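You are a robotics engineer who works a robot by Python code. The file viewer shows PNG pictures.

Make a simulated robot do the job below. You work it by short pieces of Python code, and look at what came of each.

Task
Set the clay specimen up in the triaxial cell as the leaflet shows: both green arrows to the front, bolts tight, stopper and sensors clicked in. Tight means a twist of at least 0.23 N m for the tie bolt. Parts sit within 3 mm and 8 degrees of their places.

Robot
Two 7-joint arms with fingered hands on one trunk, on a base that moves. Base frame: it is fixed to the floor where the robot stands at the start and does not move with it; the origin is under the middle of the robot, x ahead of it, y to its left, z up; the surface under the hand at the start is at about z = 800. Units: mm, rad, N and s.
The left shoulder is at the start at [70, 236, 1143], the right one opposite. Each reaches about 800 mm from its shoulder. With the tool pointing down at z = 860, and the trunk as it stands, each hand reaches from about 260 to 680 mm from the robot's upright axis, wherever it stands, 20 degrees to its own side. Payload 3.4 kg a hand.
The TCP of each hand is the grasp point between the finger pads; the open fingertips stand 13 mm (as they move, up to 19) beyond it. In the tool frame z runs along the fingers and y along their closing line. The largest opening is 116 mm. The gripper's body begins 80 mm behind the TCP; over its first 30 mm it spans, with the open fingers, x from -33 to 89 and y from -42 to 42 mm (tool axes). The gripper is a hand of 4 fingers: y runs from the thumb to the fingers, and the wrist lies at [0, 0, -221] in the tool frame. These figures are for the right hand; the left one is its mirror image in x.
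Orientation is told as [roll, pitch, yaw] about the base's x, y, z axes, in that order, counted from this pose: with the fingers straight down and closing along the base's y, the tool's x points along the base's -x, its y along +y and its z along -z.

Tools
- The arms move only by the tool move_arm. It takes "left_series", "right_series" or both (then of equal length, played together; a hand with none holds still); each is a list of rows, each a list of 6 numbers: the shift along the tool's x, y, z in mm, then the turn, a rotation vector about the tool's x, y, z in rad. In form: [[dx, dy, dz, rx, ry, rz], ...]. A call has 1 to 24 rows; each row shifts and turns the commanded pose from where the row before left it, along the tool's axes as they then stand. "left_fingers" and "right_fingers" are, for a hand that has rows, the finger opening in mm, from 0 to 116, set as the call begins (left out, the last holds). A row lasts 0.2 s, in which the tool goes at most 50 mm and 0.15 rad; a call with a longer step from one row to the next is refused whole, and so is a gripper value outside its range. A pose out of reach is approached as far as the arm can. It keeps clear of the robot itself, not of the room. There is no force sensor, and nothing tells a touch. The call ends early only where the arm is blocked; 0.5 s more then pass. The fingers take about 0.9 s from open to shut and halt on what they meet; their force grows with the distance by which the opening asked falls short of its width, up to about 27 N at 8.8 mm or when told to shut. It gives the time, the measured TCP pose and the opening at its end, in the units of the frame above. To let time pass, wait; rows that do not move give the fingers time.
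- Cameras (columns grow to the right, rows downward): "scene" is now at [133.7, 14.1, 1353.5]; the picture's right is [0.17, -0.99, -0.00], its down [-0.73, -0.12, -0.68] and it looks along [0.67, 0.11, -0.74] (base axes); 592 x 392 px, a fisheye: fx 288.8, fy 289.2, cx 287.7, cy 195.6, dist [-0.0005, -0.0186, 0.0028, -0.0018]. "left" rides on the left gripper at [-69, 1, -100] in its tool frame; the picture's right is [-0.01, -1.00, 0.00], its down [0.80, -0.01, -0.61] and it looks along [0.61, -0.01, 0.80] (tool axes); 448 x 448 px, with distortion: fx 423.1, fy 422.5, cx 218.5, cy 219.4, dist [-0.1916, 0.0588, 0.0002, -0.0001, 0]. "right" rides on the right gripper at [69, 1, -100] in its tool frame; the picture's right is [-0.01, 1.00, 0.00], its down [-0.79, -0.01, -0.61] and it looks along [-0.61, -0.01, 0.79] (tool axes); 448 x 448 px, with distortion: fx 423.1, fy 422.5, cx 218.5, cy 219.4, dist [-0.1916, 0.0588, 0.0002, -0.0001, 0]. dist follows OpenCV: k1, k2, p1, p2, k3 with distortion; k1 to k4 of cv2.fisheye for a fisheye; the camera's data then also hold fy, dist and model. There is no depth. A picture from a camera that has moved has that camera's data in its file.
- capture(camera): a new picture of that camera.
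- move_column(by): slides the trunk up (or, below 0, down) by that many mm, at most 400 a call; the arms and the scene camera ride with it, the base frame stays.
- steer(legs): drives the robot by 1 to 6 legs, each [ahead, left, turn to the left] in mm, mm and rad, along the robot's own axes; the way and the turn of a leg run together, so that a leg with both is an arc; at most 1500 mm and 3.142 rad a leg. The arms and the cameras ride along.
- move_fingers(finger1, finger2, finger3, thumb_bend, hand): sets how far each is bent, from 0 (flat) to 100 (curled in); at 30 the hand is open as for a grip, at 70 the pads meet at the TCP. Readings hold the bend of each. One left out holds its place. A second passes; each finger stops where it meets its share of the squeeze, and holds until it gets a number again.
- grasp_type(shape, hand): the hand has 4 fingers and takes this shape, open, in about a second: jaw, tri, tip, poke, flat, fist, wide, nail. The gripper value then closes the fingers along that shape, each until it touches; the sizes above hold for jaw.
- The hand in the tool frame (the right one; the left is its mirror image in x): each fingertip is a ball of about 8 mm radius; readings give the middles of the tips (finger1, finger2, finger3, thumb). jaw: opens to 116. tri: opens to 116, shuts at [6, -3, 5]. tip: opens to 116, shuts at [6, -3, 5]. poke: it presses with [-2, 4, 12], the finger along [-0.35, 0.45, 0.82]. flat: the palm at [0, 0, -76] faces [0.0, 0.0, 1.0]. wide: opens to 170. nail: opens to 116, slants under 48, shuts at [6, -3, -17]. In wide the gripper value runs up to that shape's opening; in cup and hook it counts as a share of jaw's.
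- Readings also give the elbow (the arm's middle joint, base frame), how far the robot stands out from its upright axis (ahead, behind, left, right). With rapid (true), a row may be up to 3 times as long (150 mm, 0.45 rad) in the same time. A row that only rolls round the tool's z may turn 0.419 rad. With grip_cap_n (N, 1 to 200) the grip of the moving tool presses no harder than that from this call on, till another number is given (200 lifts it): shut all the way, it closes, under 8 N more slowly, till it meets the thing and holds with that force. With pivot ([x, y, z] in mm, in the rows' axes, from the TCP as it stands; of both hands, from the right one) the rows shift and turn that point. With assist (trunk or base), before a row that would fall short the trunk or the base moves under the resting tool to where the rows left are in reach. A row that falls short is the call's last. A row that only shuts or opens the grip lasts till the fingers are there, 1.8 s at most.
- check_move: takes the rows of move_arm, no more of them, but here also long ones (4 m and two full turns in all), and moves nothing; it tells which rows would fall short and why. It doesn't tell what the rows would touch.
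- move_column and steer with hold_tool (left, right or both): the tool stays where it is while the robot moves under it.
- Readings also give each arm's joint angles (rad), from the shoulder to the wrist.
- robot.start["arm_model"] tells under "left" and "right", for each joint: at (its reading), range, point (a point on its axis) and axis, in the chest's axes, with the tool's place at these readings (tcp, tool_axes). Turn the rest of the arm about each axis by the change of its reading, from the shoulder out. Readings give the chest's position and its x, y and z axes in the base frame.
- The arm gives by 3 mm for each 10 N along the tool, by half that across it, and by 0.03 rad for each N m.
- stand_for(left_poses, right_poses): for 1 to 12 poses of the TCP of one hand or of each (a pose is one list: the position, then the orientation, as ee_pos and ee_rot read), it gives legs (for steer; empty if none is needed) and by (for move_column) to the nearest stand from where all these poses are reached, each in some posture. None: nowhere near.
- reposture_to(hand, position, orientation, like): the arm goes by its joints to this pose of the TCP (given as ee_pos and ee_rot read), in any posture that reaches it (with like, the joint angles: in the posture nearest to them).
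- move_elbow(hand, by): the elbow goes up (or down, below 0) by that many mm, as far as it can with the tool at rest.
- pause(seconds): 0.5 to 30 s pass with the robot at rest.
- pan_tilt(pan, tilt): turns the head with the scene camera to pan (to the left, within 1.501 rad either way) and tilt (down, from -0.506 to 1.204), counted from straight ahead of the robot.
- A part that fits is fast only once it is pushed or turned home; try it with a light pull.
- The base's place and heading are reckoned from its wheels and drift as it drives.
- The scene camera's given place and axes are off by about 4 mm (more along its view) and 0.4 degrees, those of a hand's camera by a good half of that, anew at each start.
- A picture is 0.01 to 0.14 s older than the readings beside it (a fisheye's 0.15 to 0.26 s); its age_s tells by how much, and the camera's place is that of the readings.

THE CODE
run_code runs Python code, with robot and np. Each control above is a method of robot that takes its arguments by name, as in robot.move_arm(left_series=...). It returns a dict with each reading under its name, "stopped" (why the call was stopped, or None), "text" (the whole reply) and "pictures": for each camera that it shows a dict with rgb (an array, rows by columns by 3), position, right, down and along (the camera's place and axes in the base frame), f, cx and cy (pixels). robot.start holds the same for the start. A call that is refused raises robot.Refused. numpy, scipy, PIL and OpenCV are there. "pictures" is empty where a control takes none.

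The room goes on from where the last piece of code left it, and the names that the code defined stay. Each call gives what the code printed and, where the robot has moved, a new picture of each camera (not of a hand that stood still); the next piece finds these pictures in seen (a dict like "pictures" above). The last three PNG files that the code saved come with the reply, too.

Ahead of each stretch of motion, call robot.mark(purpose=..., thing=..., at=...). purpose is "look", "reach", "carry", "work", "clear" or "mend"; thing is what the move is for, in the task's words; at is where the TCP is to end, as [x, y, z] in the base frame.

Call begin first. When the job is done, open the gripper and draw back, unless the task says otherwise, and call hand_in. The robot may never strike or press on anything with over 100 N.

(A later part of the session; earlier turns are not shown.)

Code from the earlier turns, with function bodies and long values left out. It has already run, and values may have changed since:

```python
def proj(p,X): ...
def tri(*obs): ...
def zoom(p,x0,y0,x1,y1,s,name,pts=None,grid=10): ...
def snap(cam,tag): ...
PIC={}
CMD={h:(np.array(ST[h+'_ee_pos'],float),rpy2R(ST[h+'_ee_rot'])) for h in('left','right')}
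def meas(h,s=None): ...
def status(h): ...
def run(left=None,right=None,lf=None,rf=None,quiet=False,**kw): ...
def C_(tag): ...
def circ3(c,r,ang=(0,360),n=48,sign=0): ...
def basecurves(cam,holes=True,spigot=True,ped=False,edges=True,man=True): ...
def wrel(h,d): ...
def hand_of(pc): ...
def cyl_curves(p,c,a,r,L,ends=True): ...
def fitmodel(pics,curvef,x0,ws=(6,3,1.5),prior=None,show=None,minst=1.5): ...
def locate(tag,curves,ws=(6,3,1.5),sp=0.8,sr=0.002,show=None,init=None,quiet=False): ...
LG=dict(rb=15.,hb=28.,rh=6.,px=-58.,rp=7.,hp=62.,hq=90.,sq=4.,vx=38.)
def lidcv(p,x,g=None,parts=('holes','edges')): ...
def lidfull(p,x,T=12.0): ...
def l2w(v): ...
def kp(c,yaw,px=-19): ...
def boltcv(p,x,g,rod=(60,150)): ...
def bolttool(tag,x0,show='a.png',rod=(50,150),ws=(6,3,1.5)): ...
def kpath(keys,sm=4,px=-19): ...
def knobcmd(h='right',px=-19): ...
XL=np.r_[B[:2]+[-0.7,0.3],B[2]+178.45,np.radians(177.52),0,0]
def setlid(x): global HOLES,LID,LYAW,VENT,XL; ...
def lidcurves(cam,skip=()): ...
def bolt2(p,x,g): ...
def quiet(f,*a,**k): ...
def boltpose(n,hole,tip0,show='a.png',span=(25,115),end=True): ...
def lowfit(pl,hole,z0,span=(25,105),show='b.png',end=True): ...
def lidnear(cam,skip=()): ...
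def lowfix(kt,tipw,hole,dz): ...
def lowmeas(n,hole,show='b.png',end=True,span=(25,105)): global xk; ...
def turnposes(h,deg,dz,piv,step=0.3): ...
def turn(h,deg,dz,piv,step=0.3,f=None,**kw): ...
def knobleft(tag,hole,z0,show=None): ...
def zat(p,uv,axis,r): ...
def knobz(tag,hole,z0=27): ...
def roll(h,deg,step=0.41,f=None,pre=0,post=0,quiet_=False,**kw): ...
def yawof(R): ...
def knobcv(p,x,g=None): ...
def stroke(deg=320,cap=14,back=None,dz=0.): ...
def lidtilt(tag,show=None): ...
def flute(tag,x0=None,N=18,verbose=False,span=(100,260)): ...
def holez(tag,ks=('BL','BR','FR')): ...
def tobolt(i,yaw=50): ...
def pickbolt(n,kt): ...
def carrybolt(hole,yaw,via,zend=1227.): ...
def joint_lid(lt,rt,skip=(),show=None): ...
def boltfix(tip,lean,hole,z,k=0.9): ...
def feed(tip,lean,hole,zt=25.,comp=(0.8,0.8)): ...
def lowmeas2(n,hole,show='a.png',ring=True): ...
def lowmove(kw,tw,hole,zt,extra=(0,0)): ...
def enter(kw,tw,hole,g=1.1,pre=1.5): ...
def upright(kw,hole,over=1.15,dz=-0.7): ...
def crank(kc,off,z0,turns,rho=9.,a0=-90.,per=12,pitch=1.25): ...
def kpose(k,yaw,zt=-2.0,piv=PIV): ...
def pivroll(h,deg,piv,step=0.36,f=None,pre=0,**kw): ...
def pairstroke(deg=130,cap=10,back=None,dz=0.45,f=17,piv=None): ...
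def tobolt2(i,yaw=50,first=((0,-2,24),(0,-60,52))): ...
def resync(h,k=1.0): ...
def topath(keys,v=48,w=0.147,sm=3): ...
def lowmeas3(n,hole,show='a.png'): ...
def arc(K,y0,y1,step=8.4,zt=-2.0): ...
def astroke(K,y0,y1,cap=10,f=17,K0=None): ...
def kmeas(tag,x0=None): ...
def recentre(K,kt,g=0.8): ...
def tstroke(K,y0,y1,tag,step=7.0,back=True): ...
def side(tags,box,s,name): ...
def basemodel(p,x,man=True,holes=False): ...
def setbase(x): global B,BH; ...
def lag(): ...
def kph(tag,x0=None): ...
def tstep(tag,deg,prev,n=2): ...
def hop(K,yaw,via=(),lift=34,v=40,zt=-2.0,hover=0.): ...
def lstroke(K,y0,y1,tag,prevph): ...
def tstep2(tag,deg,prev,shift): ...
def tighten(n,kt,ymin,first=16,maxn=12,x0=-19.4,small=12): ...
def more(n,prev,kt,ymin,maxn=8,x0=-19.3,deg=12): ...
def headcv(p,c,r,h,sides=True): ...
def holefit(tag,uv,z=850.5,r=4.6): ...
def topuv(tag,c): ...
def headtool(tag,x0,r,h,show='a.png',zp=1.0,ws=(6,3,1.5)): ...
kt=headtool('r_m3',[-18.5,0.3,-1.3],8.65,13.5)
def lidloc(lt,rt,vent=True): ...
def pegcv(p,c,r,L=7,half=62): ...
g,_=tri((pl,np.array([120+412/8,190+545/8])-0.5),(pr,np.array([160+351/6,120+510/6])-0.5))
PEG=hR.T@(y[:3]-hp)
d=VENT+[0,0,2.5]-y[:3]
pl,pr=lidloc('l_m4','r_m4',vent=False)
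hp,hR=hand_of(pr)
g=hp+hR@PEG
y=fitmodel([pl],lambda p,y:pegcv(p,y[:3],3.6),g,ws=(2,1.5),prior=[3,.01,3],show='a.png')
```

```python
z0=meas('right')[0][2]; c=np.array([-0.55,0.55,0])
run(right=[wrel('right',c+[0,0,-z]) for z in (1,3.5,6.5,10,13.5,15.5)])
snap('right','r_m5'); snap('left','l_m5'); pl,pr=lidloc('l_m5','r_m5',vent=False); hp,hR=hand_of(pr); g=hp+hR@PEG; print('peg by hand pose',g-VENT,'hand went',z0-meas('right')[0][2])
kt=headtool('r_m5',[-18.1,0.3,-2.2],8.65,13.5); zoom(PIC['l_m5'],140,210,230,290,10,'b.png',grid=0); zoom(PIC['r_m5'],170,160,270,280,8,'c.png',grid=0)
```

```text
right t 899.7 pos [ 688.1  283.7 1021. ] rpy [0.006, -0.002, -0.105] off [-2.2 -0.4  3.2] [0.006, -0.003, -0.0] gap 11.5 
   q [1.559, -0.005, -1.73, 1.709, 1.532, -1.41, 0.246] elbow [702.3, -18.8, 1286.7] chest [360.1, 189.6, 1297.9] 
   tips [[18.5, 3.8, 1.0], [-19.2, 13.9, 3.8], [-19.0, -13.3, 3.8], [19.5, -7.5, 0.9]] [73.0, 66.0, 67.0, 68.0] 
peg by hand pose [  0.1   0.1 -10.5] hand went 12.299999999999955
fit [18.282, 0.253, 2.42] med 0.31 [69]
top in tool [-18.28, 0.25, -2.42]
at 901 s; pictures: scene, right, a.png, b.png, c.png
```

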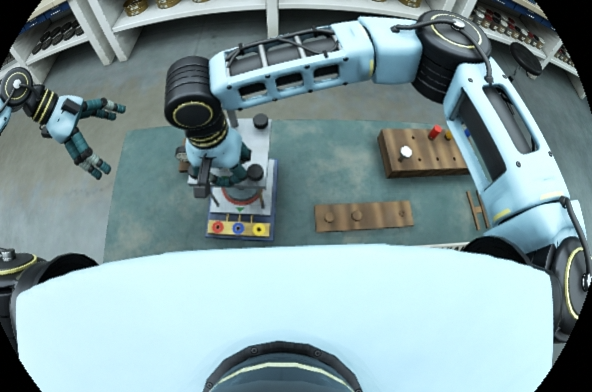

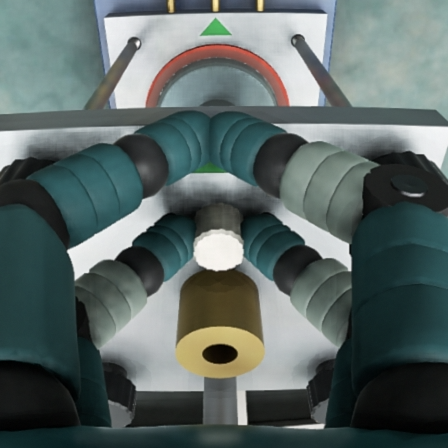

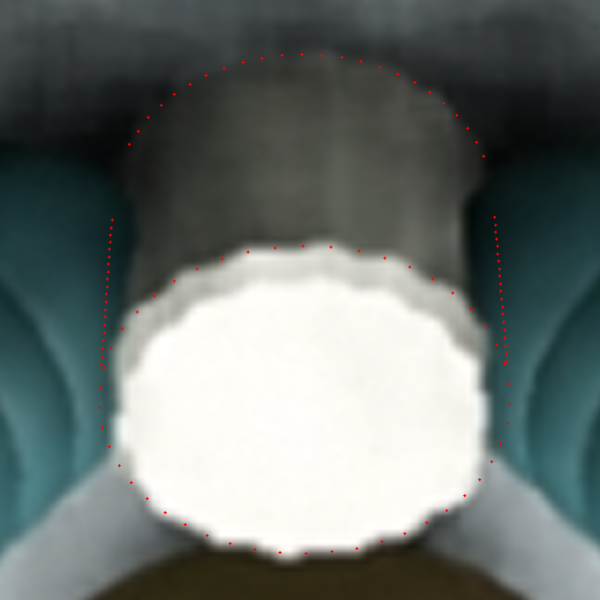

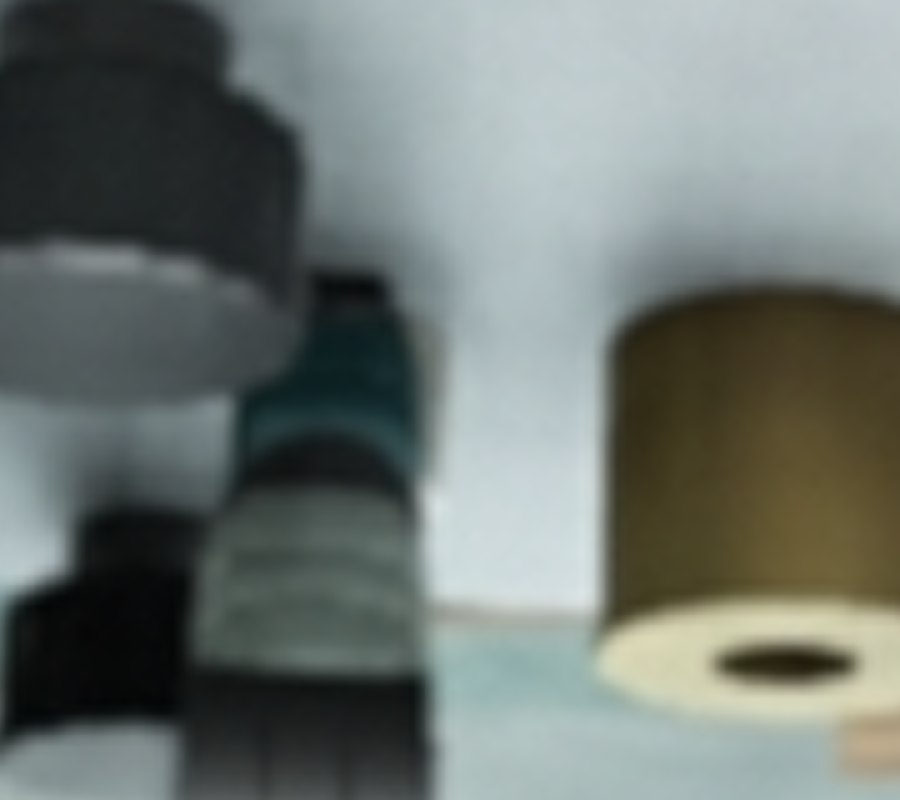

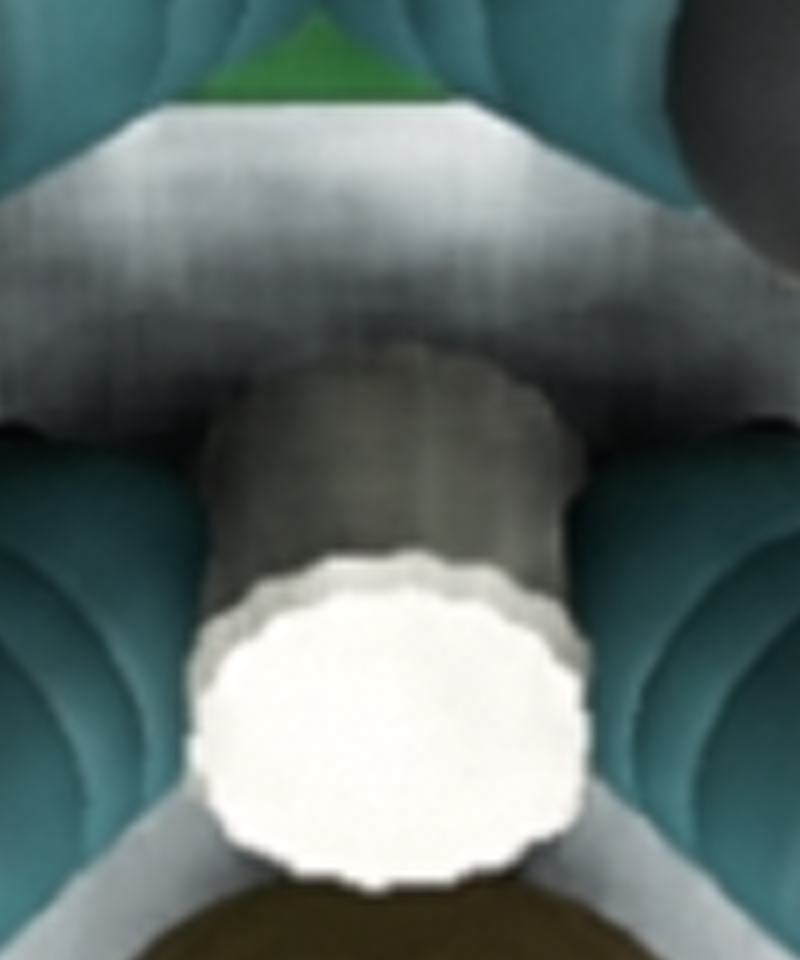

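```python
robot.mark(purpose='work',thing='stopper',at=[float(v) for v in meas('right')[0]-[0,0,1.5]])
run(right=[CMD['right']]+[wrel('right',[0,0,-z]) for z in (1.5,3,4.5)],rf=0,grip_cap_n=200)
snap('right','r_m6'); snap('left','l_m6'); pl,pr=lidloc('l_m6','r_m6',vent=False); hp,hR=hand_of(pr); g=hp+hR@PEG; print('peg by hand pose',g-VENT)
kt=headtool('r_m6',[-18.1,0.3,-2.2],8.65,13.5,show=None); side(['l_m5','l_m6'],(150,220,210,280),12,'b.png'); side(['r_m5','r_m6'],(170,160,270,280),7,'c.png')
```

```text
right t 908.3 pos [ 688.1  283.3 1018.3] rpy [0.005, -0.004, -0.105] off [-2.2 -0.8  5. ] [0.005, -0.005, -0.0] gap 10.7 
   q [1.555, -0.01, -1.733, 1.703, 1.527, -1.407, 0.248] elbow [701.3, -17.9, 1288.0] chest [359.7, 189.3, 1297.8] 
   tips [[19.1, -3.1, -3.8], [-19.3, 10.5, 2.7], [-18.7, -8.8, 3.7], [18.9, -7.5, 2.8]] [77.0, 69.0, 70.0, 68.0] 
peg by hand pose [ -0.5   0.5 -13.1]
fit [21.488, -1.323, -0.837] med 0.47 [38]
top in tool [-21.49, -1.32, 0.84]
at 910 s; pictures: scene, b.png, c.png
```

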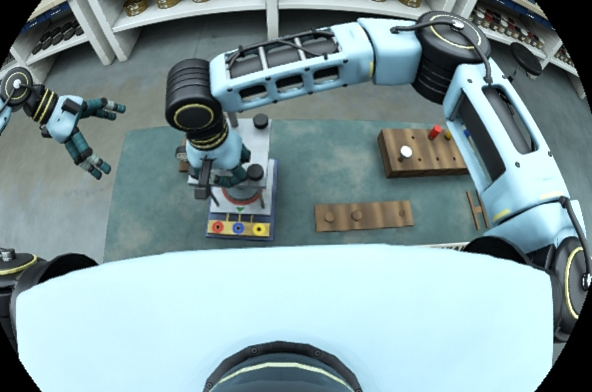

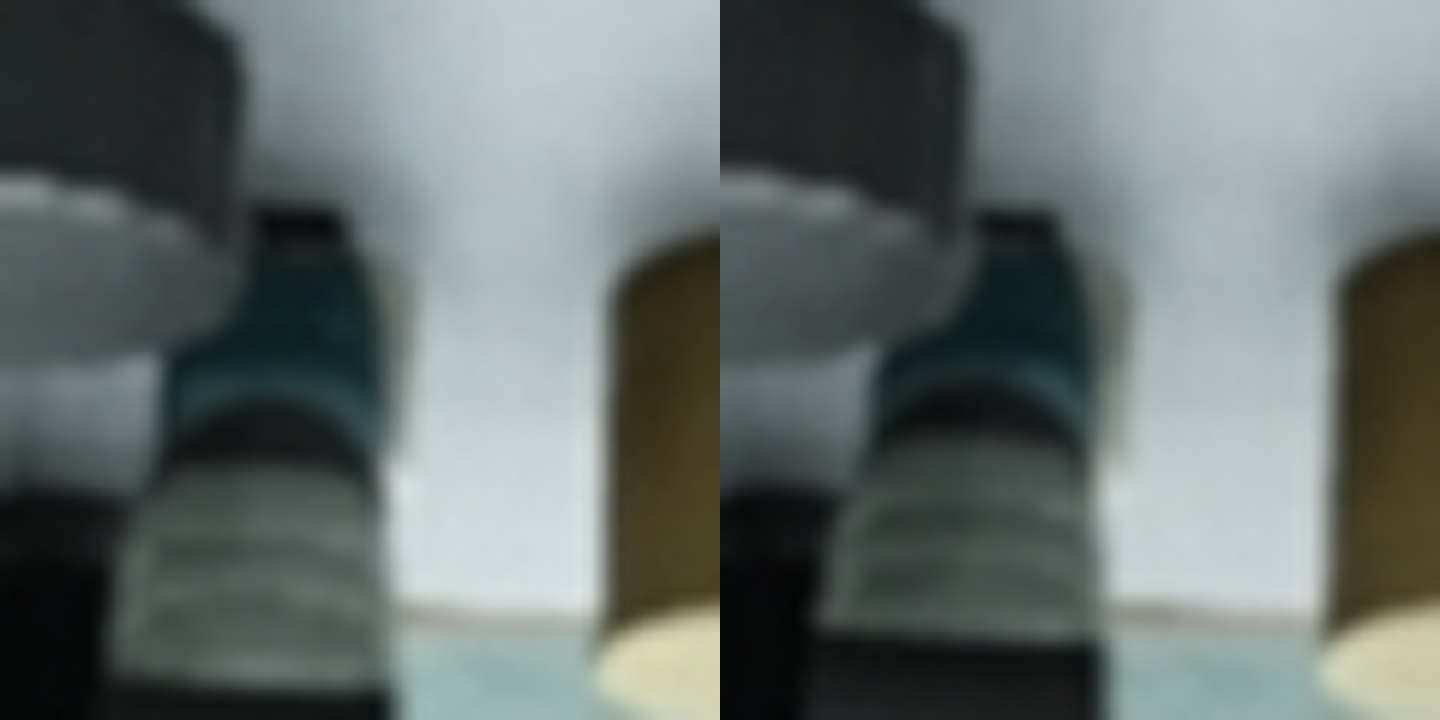

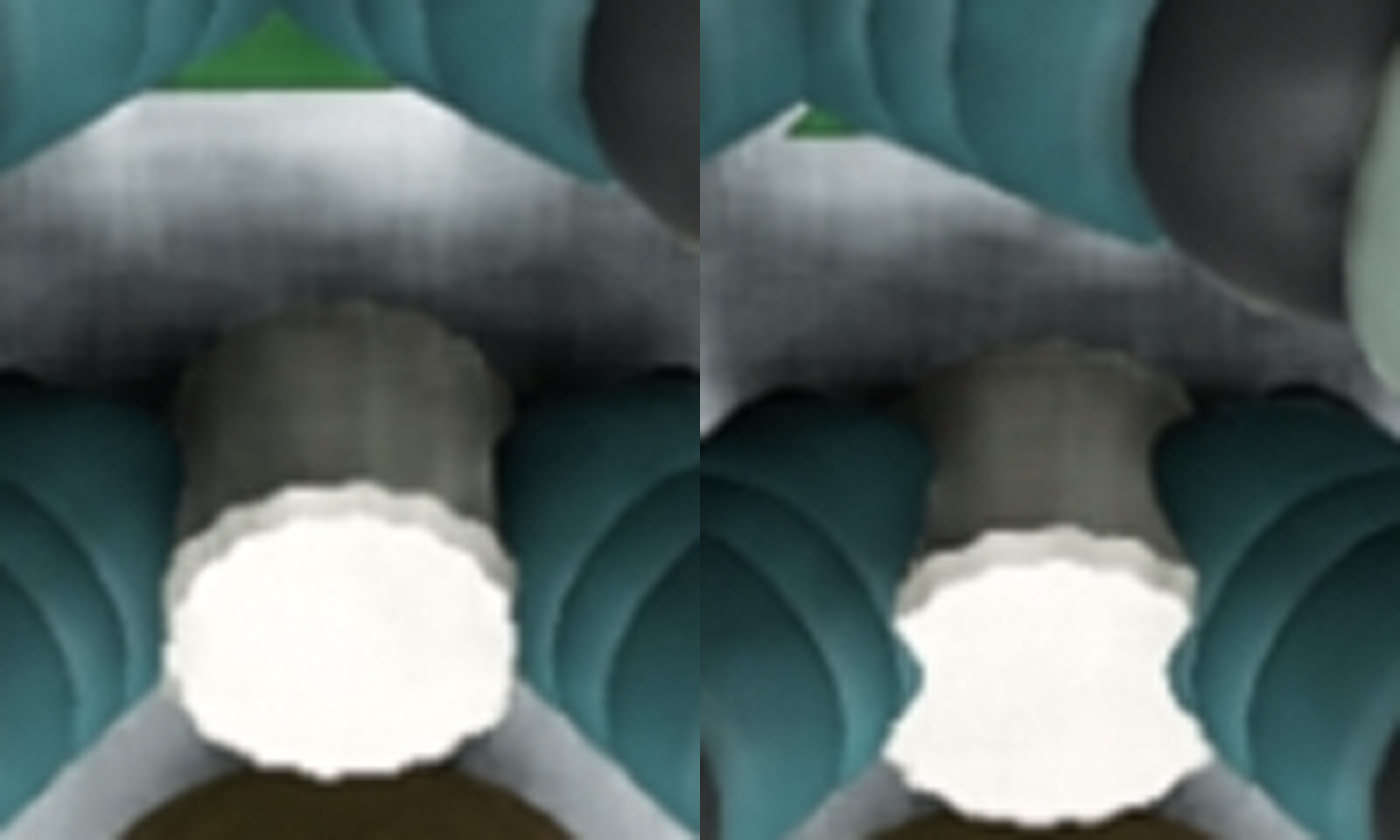

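```python
def stopz(lt,rt=None,show='a.png',z0=13.8):
    cl=C_(lt)['position']; pl=quiet(locate,lt,lidcv({'position':cl},XL,None,('bush','edges')),ws=(3,2,1.5))
    if rt is None: return pl
    pl,pr=lidloc(lt,rt,vent=False)
    y=quiet(fitmodel,[pr],lambda p,y:headcv(p,np.r_[VENT[0],VENT[1]+y[0],VENT[2]+y[1]],8.5,y[2],sides=False),[0,z0,13.5],ws=(4,2.5,1.5),prior=[2,3,1],show=show); print(rt,'dy %.2f top %.2f head height %.2f'%tuple(y))
    zoom(pl,155,225,205,280,14,'b.png',grid=0,pts=np.vstack([proj(pl,circ3(VENT+[0,0,z],8.5,n=30)[0]) for z in (0,y[1])]))
stopz('l_m5','r_m5')
run(right=[wrel('right',[0,0,z]) for z in (3,5)],rf=6,grip_cap_n=5,quiet=True); status('right')
run(right=[wrel('right',[0,0,z]) for z in (1.5,3,4.5,6)]); snap('right','r_m7'); snap('left','l_m7'); stopz('l_m7','r_m7')
side(['l_m5','l_m7'],(150,220,210,280),12,'c.png')
```

```text
r_m5 dy 0.04 top 14.93 head height 14.07
right t 915.2 pos [ 688.7  283.5 1019.6] rpy [0.005, -0.002, -0.105] off [-1.6 -0.6  1.3] [0.005, -0.003, -0.0] gap 6.9 
   q [1.557, -0.005, -1.73, 1.71, 1.529, -1.41, 0.246] elbow [699.4, -21.9, 1287.5] chest [360.4, 189.8, 1297.8] 
   tips [[19.4, 5.6, 2.0], [-18.6, 13.2, 4.1], [-19.8, -11.4, 4.6], [18.2, -8.4, 4.1]] [72.0, 67.0, 68.0, 69.0] 
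right t 917.0 pos [ 689.2  283.1 1024.9] rpy [0.004, -0.002, -0.104] off [-1.1 -1.   0.6] [0.004, -0.002, 0.001] gap 5.4 
   q [1.564, -0.003, -1.717, 1.712, 1.539, -1.421, 0.244] elbow [699.5, -19.8, 1293.4] chest [361.2, 191.2, 1298.3] 
   tips [[19.3, 11.1, 4.6], [-18.8, 12.2, 4.7], [-18.9, -11.6, 5.2], [17.3, -11.1, 5.4]] [68.0, 67.0, 67.0, 68.0] 
r_m7 dy 0.69 top 14.59 head height 13.66
at 917 s; pictures: scene, right, a.png, b.png, c.png
```

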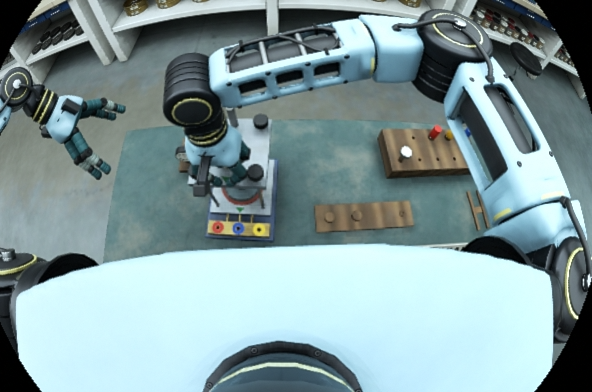

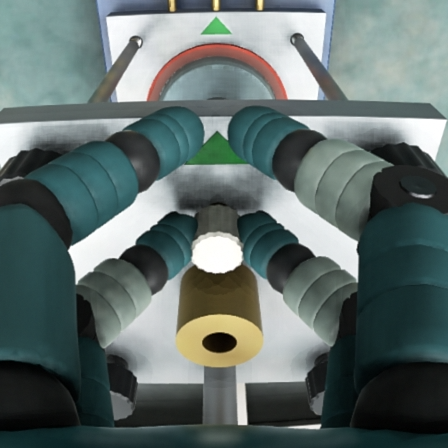

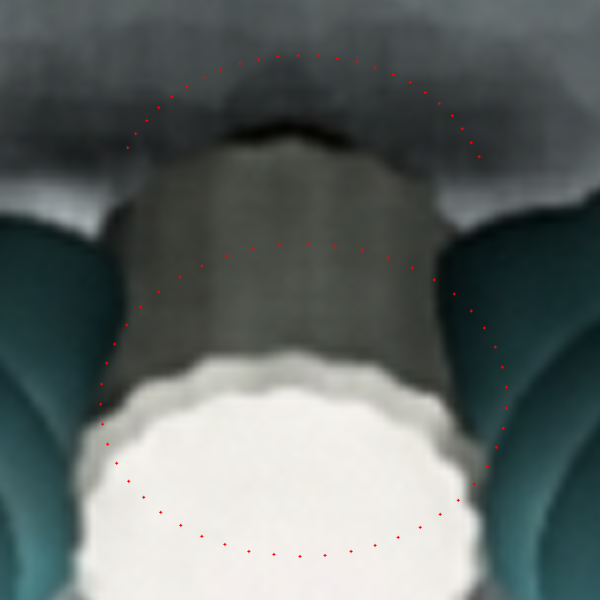

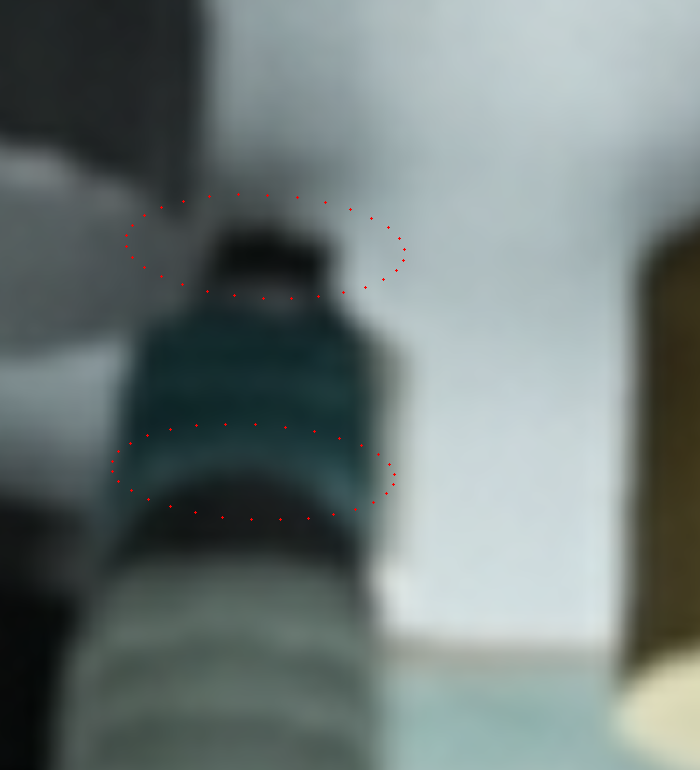

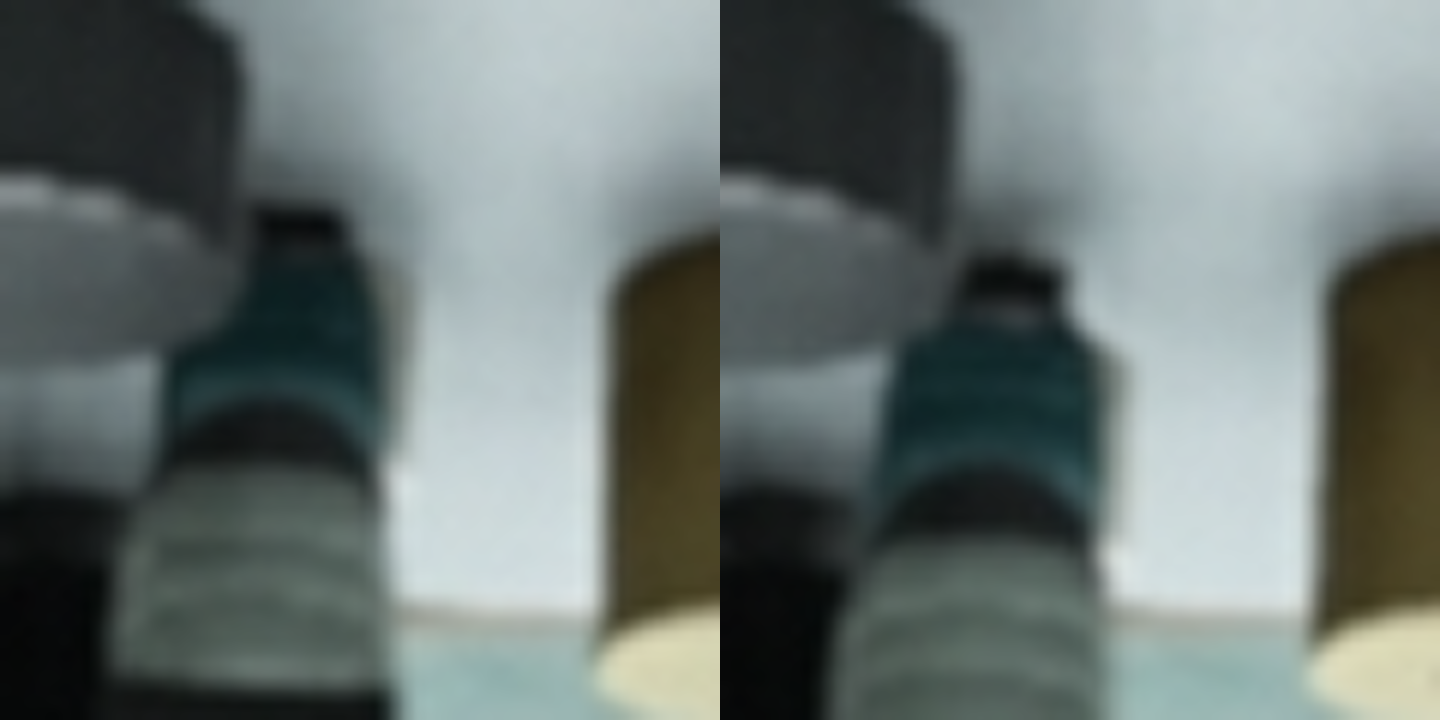

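```python
robot.mark(purpose='mend',thing='stopper',at=[float(v) for v in meas('right')[0]+[0,0,7]])
run(right=[wrel('right',[0,0,z]) for z in (2.5,5.5,8)],rf=4,grip_cap_n=10); snap('right','r_m8'); snap('left','l_m8'); pl,pr=lidloc('l_m8','r_m8',vent=False)
hp,hR=hand_of(pr); g=hp+hR@(PEG-[0,0,2]); print('by hand pose',g-VENT)
zoom(pl,155,225,205,280,14,'a.png',grid=0,pts=np.vstack([proj(pl,circ3(VENT,4.55,n=24)[0]),proj(pl,circ3(g,3.6,n=24)[0])]))
zoom(pr,190,165,250,235,12,'b.png',grid=0,pts=np.vstack([proj(pr,circ3(VENT,4.55,n=24)[0]),proj(pr,circ3(g,3.6,n=24)[0])]))
```

```text
right t 918.3 pos [ 690.4  282.6 1032. ] rpy [0.006, -0.002, -0.104] off [ 0.1 -1.5 -0.3] [0.006, -0.003, 0.001] gap 3.5 
   q [1.574, 0.0, -1.702, 1.719, 1.552, -1.435, 0.244] elbow [701.9, -23.1, 1298.2] chest [361.2, 191.2, 1298.3] 
   tips [[19.1, 10.7, 5.6], [-18.2, 11.5, 5.3], [-18.9, -11.6, 5.2], [18.2, -10.7, 5.3]] [69.0, 67.0, 67.0, 69.0] 
by hand pose [ 0.5 -0.3  3.9]
at 918 s; pictures: scene, right, a.png, b.png
```

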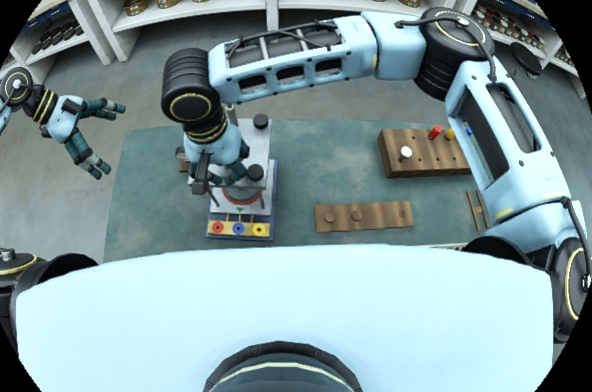

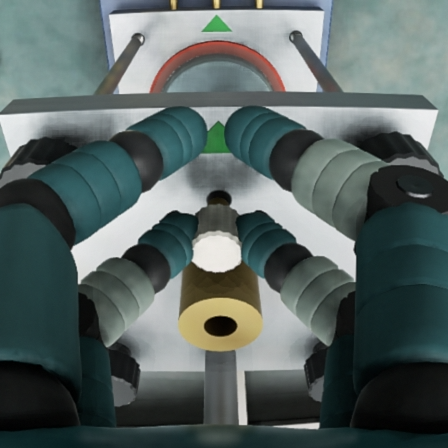

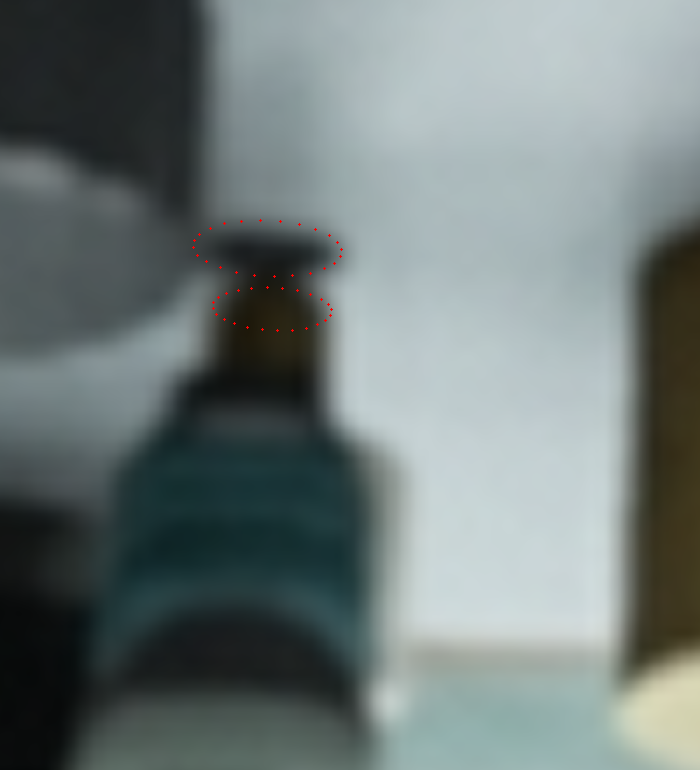

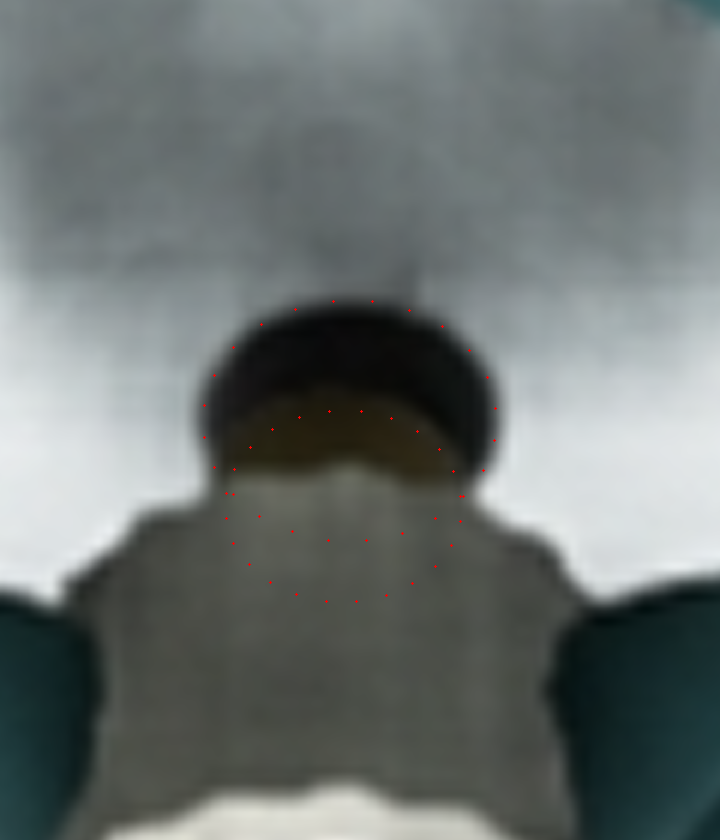

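```python
robot.mark(purpose='carry',thing='stopper',at=[690.,283.,1021.])
run(right=[wrel('right',[-0.2,0.4,-z]) for z in (2.5,6,9.5,11.3)],quiet=True)
robot.mark(purpose='work',thing='stopper',at=[690.,283.,1033.])
run(right=[CMD['right']]+[wrel('right',[0.6*s,0,19*s]) for s in (0.3,0.75,1)],rf=22,quiet=True)
snap('right','r_m9'); snap('left','l_m9')
run(right=[CMD['right']],rf=0,grip_cap_n=14); snap('right','r_m10'); snap('left','l_m10')
stopz('l_m9','r_m9',z0=14.9); zoom(PIC['l_m10'],140,215,220,300,11,'c.png',grid=0)
```

```text
right t 923.5 pos [ 689.5  282.3 1040.3] rpy [0.004, -0.002, -0.102] off [-1.2 -2.2  0.3] [0.004, -0.002, 0.003] gap 0.1 
   q [1.58, 0.0, -1.684, 1.719, 1.56, -1.452, 0.246] elbow [701.8, -21.3, 1295.0] chest [361.1, 191.2, 1298.3] 
   tips [[19.5, 7.0, 5.0], [-19.4, 5.4, 3.9], [-19.7, -5.0, 3.9], [18.5, -4.1, 5.1]] [70.0, 71.0, 71.0, 70.0] 
r_m9 dy -0.19 top 17.06 head height 17.20
at 924 s; pictures: scene, right, a.png, b.png, c.png
```

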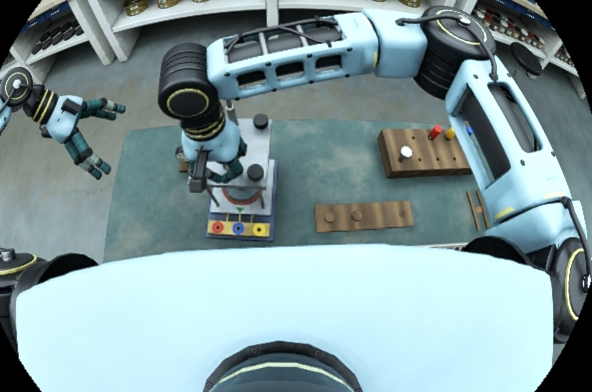

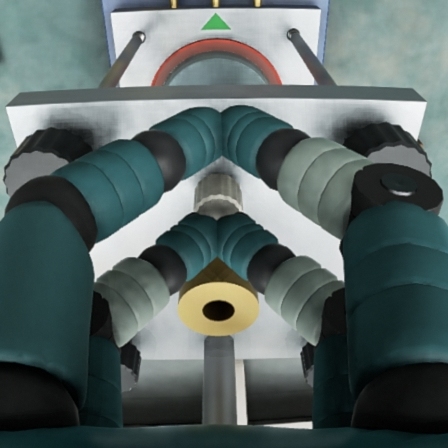

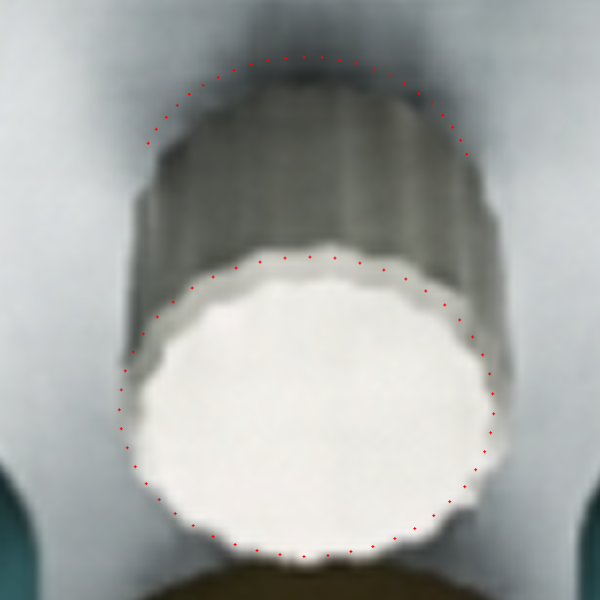

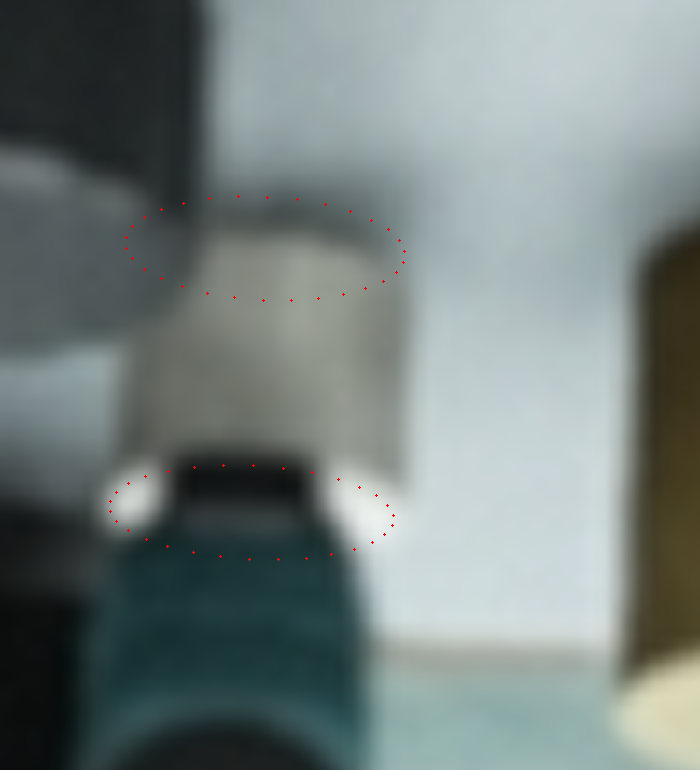

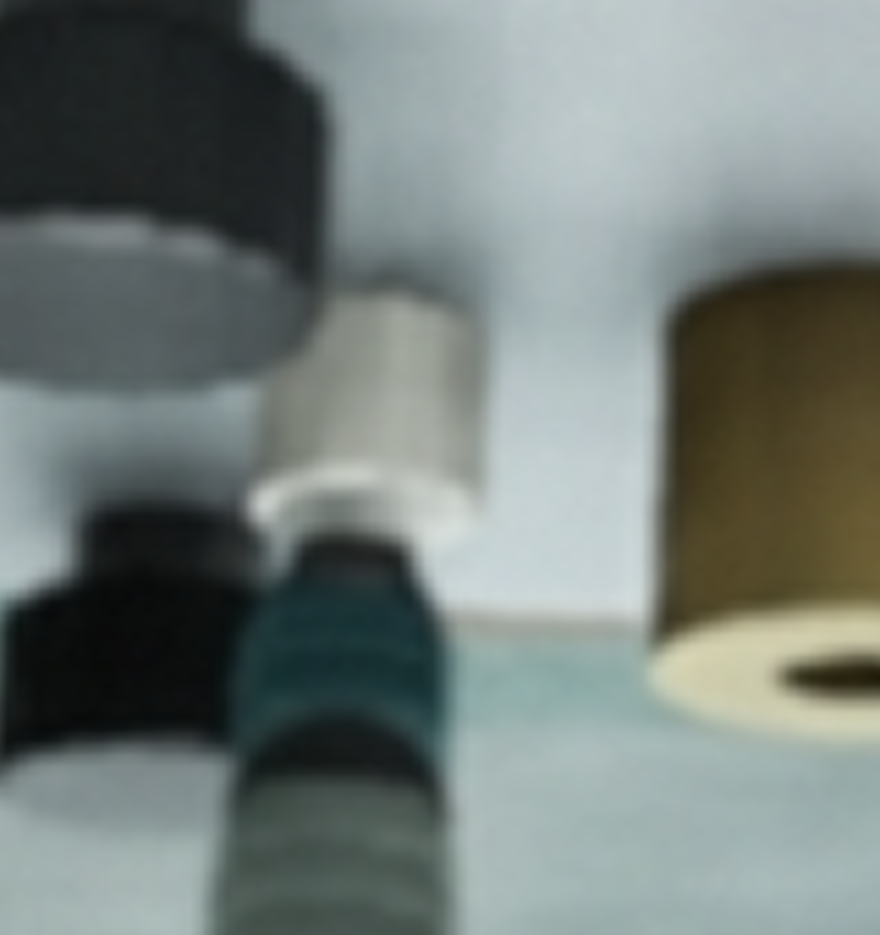

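```python
run(right=[wrel('right',[0.9,0,-z]) for z in (3,6,8.5,11,13.5)]); snap('right','r_m11'); snap('left','l_m11')
side(['l_m10','l_m11'],(150,220,210,290),12,'a.png'); side(['r_m10','r_m11'],(160,150,280,280),6,'b.png')
```

```text
right t 925.2 pos [ 689.8  284.3 1035.3] rpy [0.008, -0.013, -0.106] off [-1.8 -0.2  8.8] [0.007, -0.014, -0.001] gap 0.1 
   q [1.59, -0.007, -1.71, 1.712, 1.555, -1.426, 0.248] elbow [702.4, -20.5, 1299.9] chest [358.5, 189.0, 1298.3] 
   tips [[19.5, 7.0, 5.0], [-19.4, 5.4, 3.9], [-19.7, -5.0, 3.9], [18.7, -4.9, 3.9]] [71.0, 72.0, 71.0, 70.0]
at 925 s; pictures: scene, right, a.png, b.png
```

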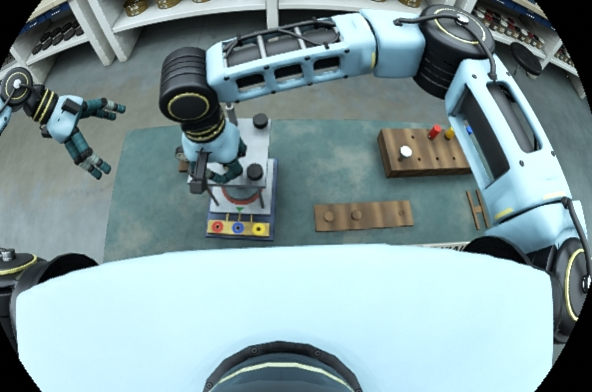

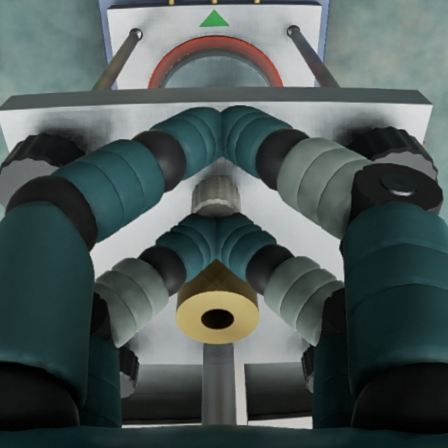

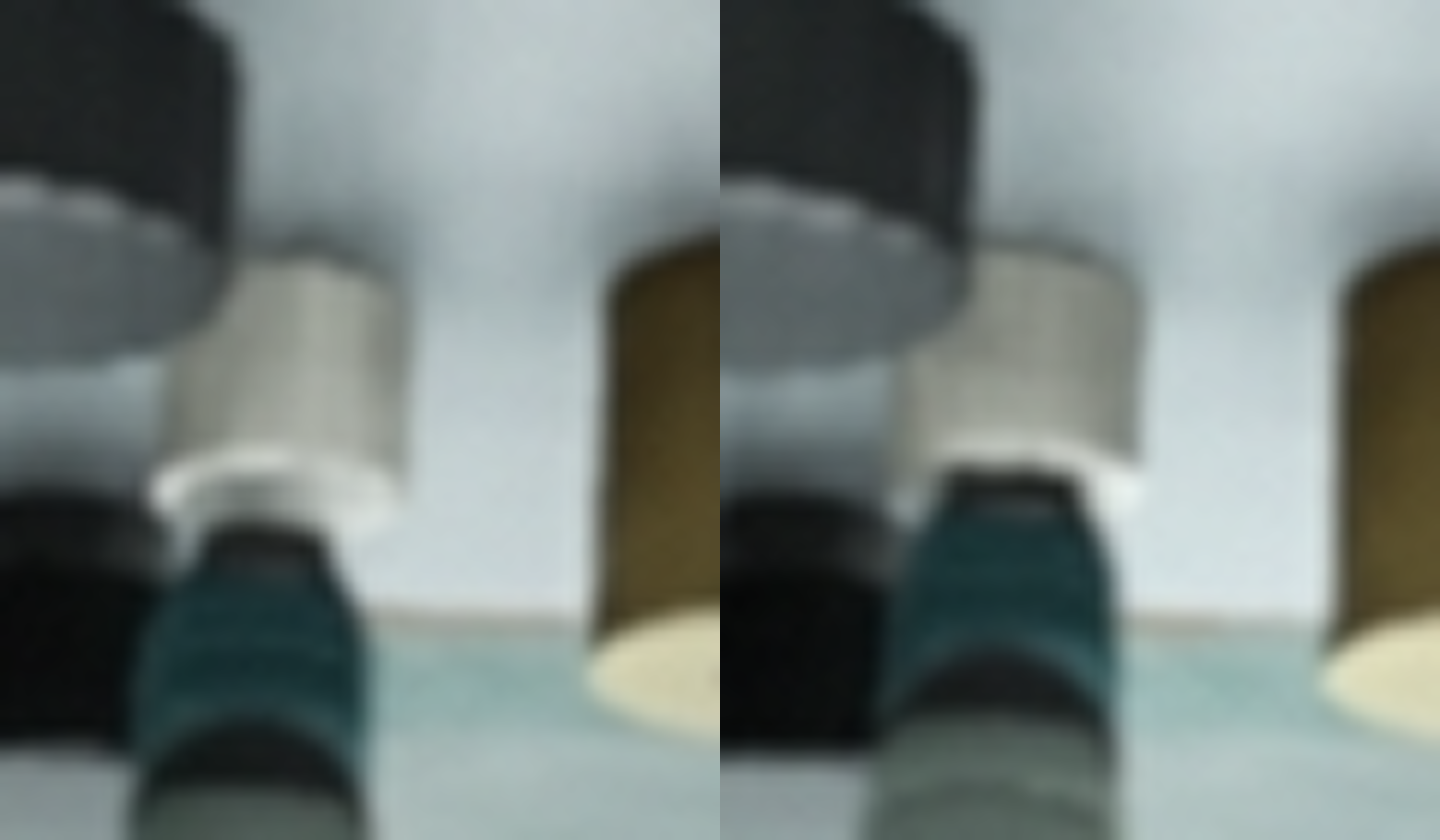

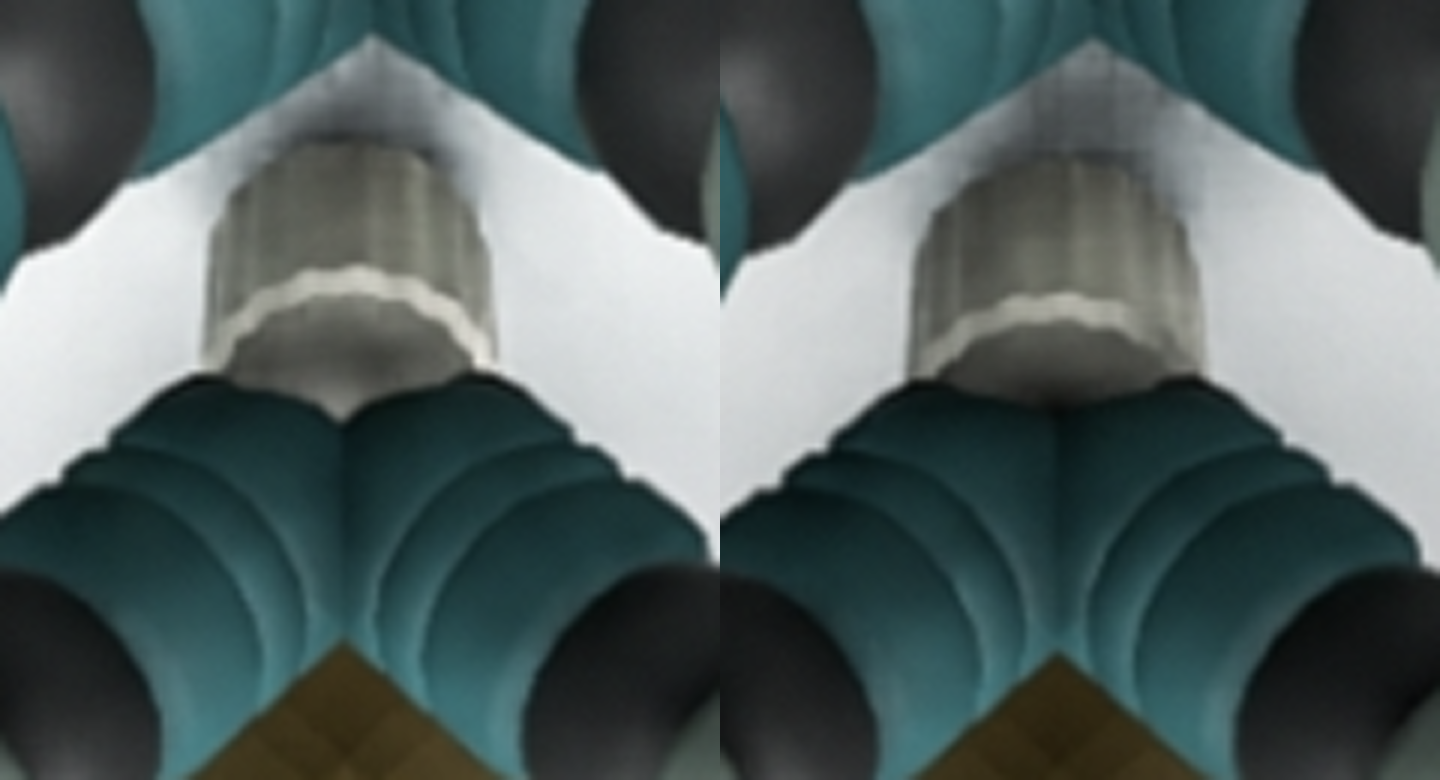

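```python
run(right=[wrel('right',[0,0,z]) for z in (6,11.5)],quiet=True)
run(right=[CMD['right']]+[wrel('right',[-0.2,0.6,-z]) for z in (5,12,15.7)],rf=24,quiet=True); snap('right','r_m12'); snap('left','l_m12')
run(right=[CMD['right']],rf=5,grip_cap_n=5); snap('right','r_m13'); snap('left','l_m13')
run(right=[wrel('right',[0,0,z]) for z in (1,2,3,4)]); snap('right','r_m14'); snap('left','l_m14')
side(['l_m12','l_m13','l_m14'],(155,220,205,290),10,'a.png'); side(['r_m12','r_m13','r_m14'],(170,170,270,290),5,'b.png')
```

```text
right t 933.5 pos [ 689.5  283.7 1022.6] rpy [0.004, 0.003, -0.104] off [-1.9 -1.4  0.3] [0.004, 0.003, 0.001] gap 11.1 
   q [1.566, -0.007, -1.723, 1.707, 1.541, -1.415, 0.243] elbow [701.8, -20.0, 1289.7] chest [361.3, 190.0, 1296.8] 
   tips [[18.7, 7.0, 0.8], [-18.7, 13.1, 4.6], [-19.2, -15.3, 5.2], [18.3, -9.1, 3.7]] [71.0, 66.0, 65.0, 67.0] 
right t 936.0 pos [ 690.1  284.3 1025. ] rpy [0.004, 0.004, -0.105] off [-1.3 -0.8 -1.3] [0.004, 0.004, -0.0] gap 11.0 
   q [1.567, -0.007, -1.717, 1.707, 1.548, -1.421, 0.241] elbow [699.0, -18.5, 1291.7] chest [360.3, 190.9, 1296.0] 
   tips [[18.7, 7.0, 0.8], [-18.7, 13.1, 4.6], [-19.2, -15.3, 5.2], [18.3, -9.1, 3.7]] [71.0, 66.0, 65.0, 67.0]
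at 937 s; pictures: scene, right, a.png, b.png
```

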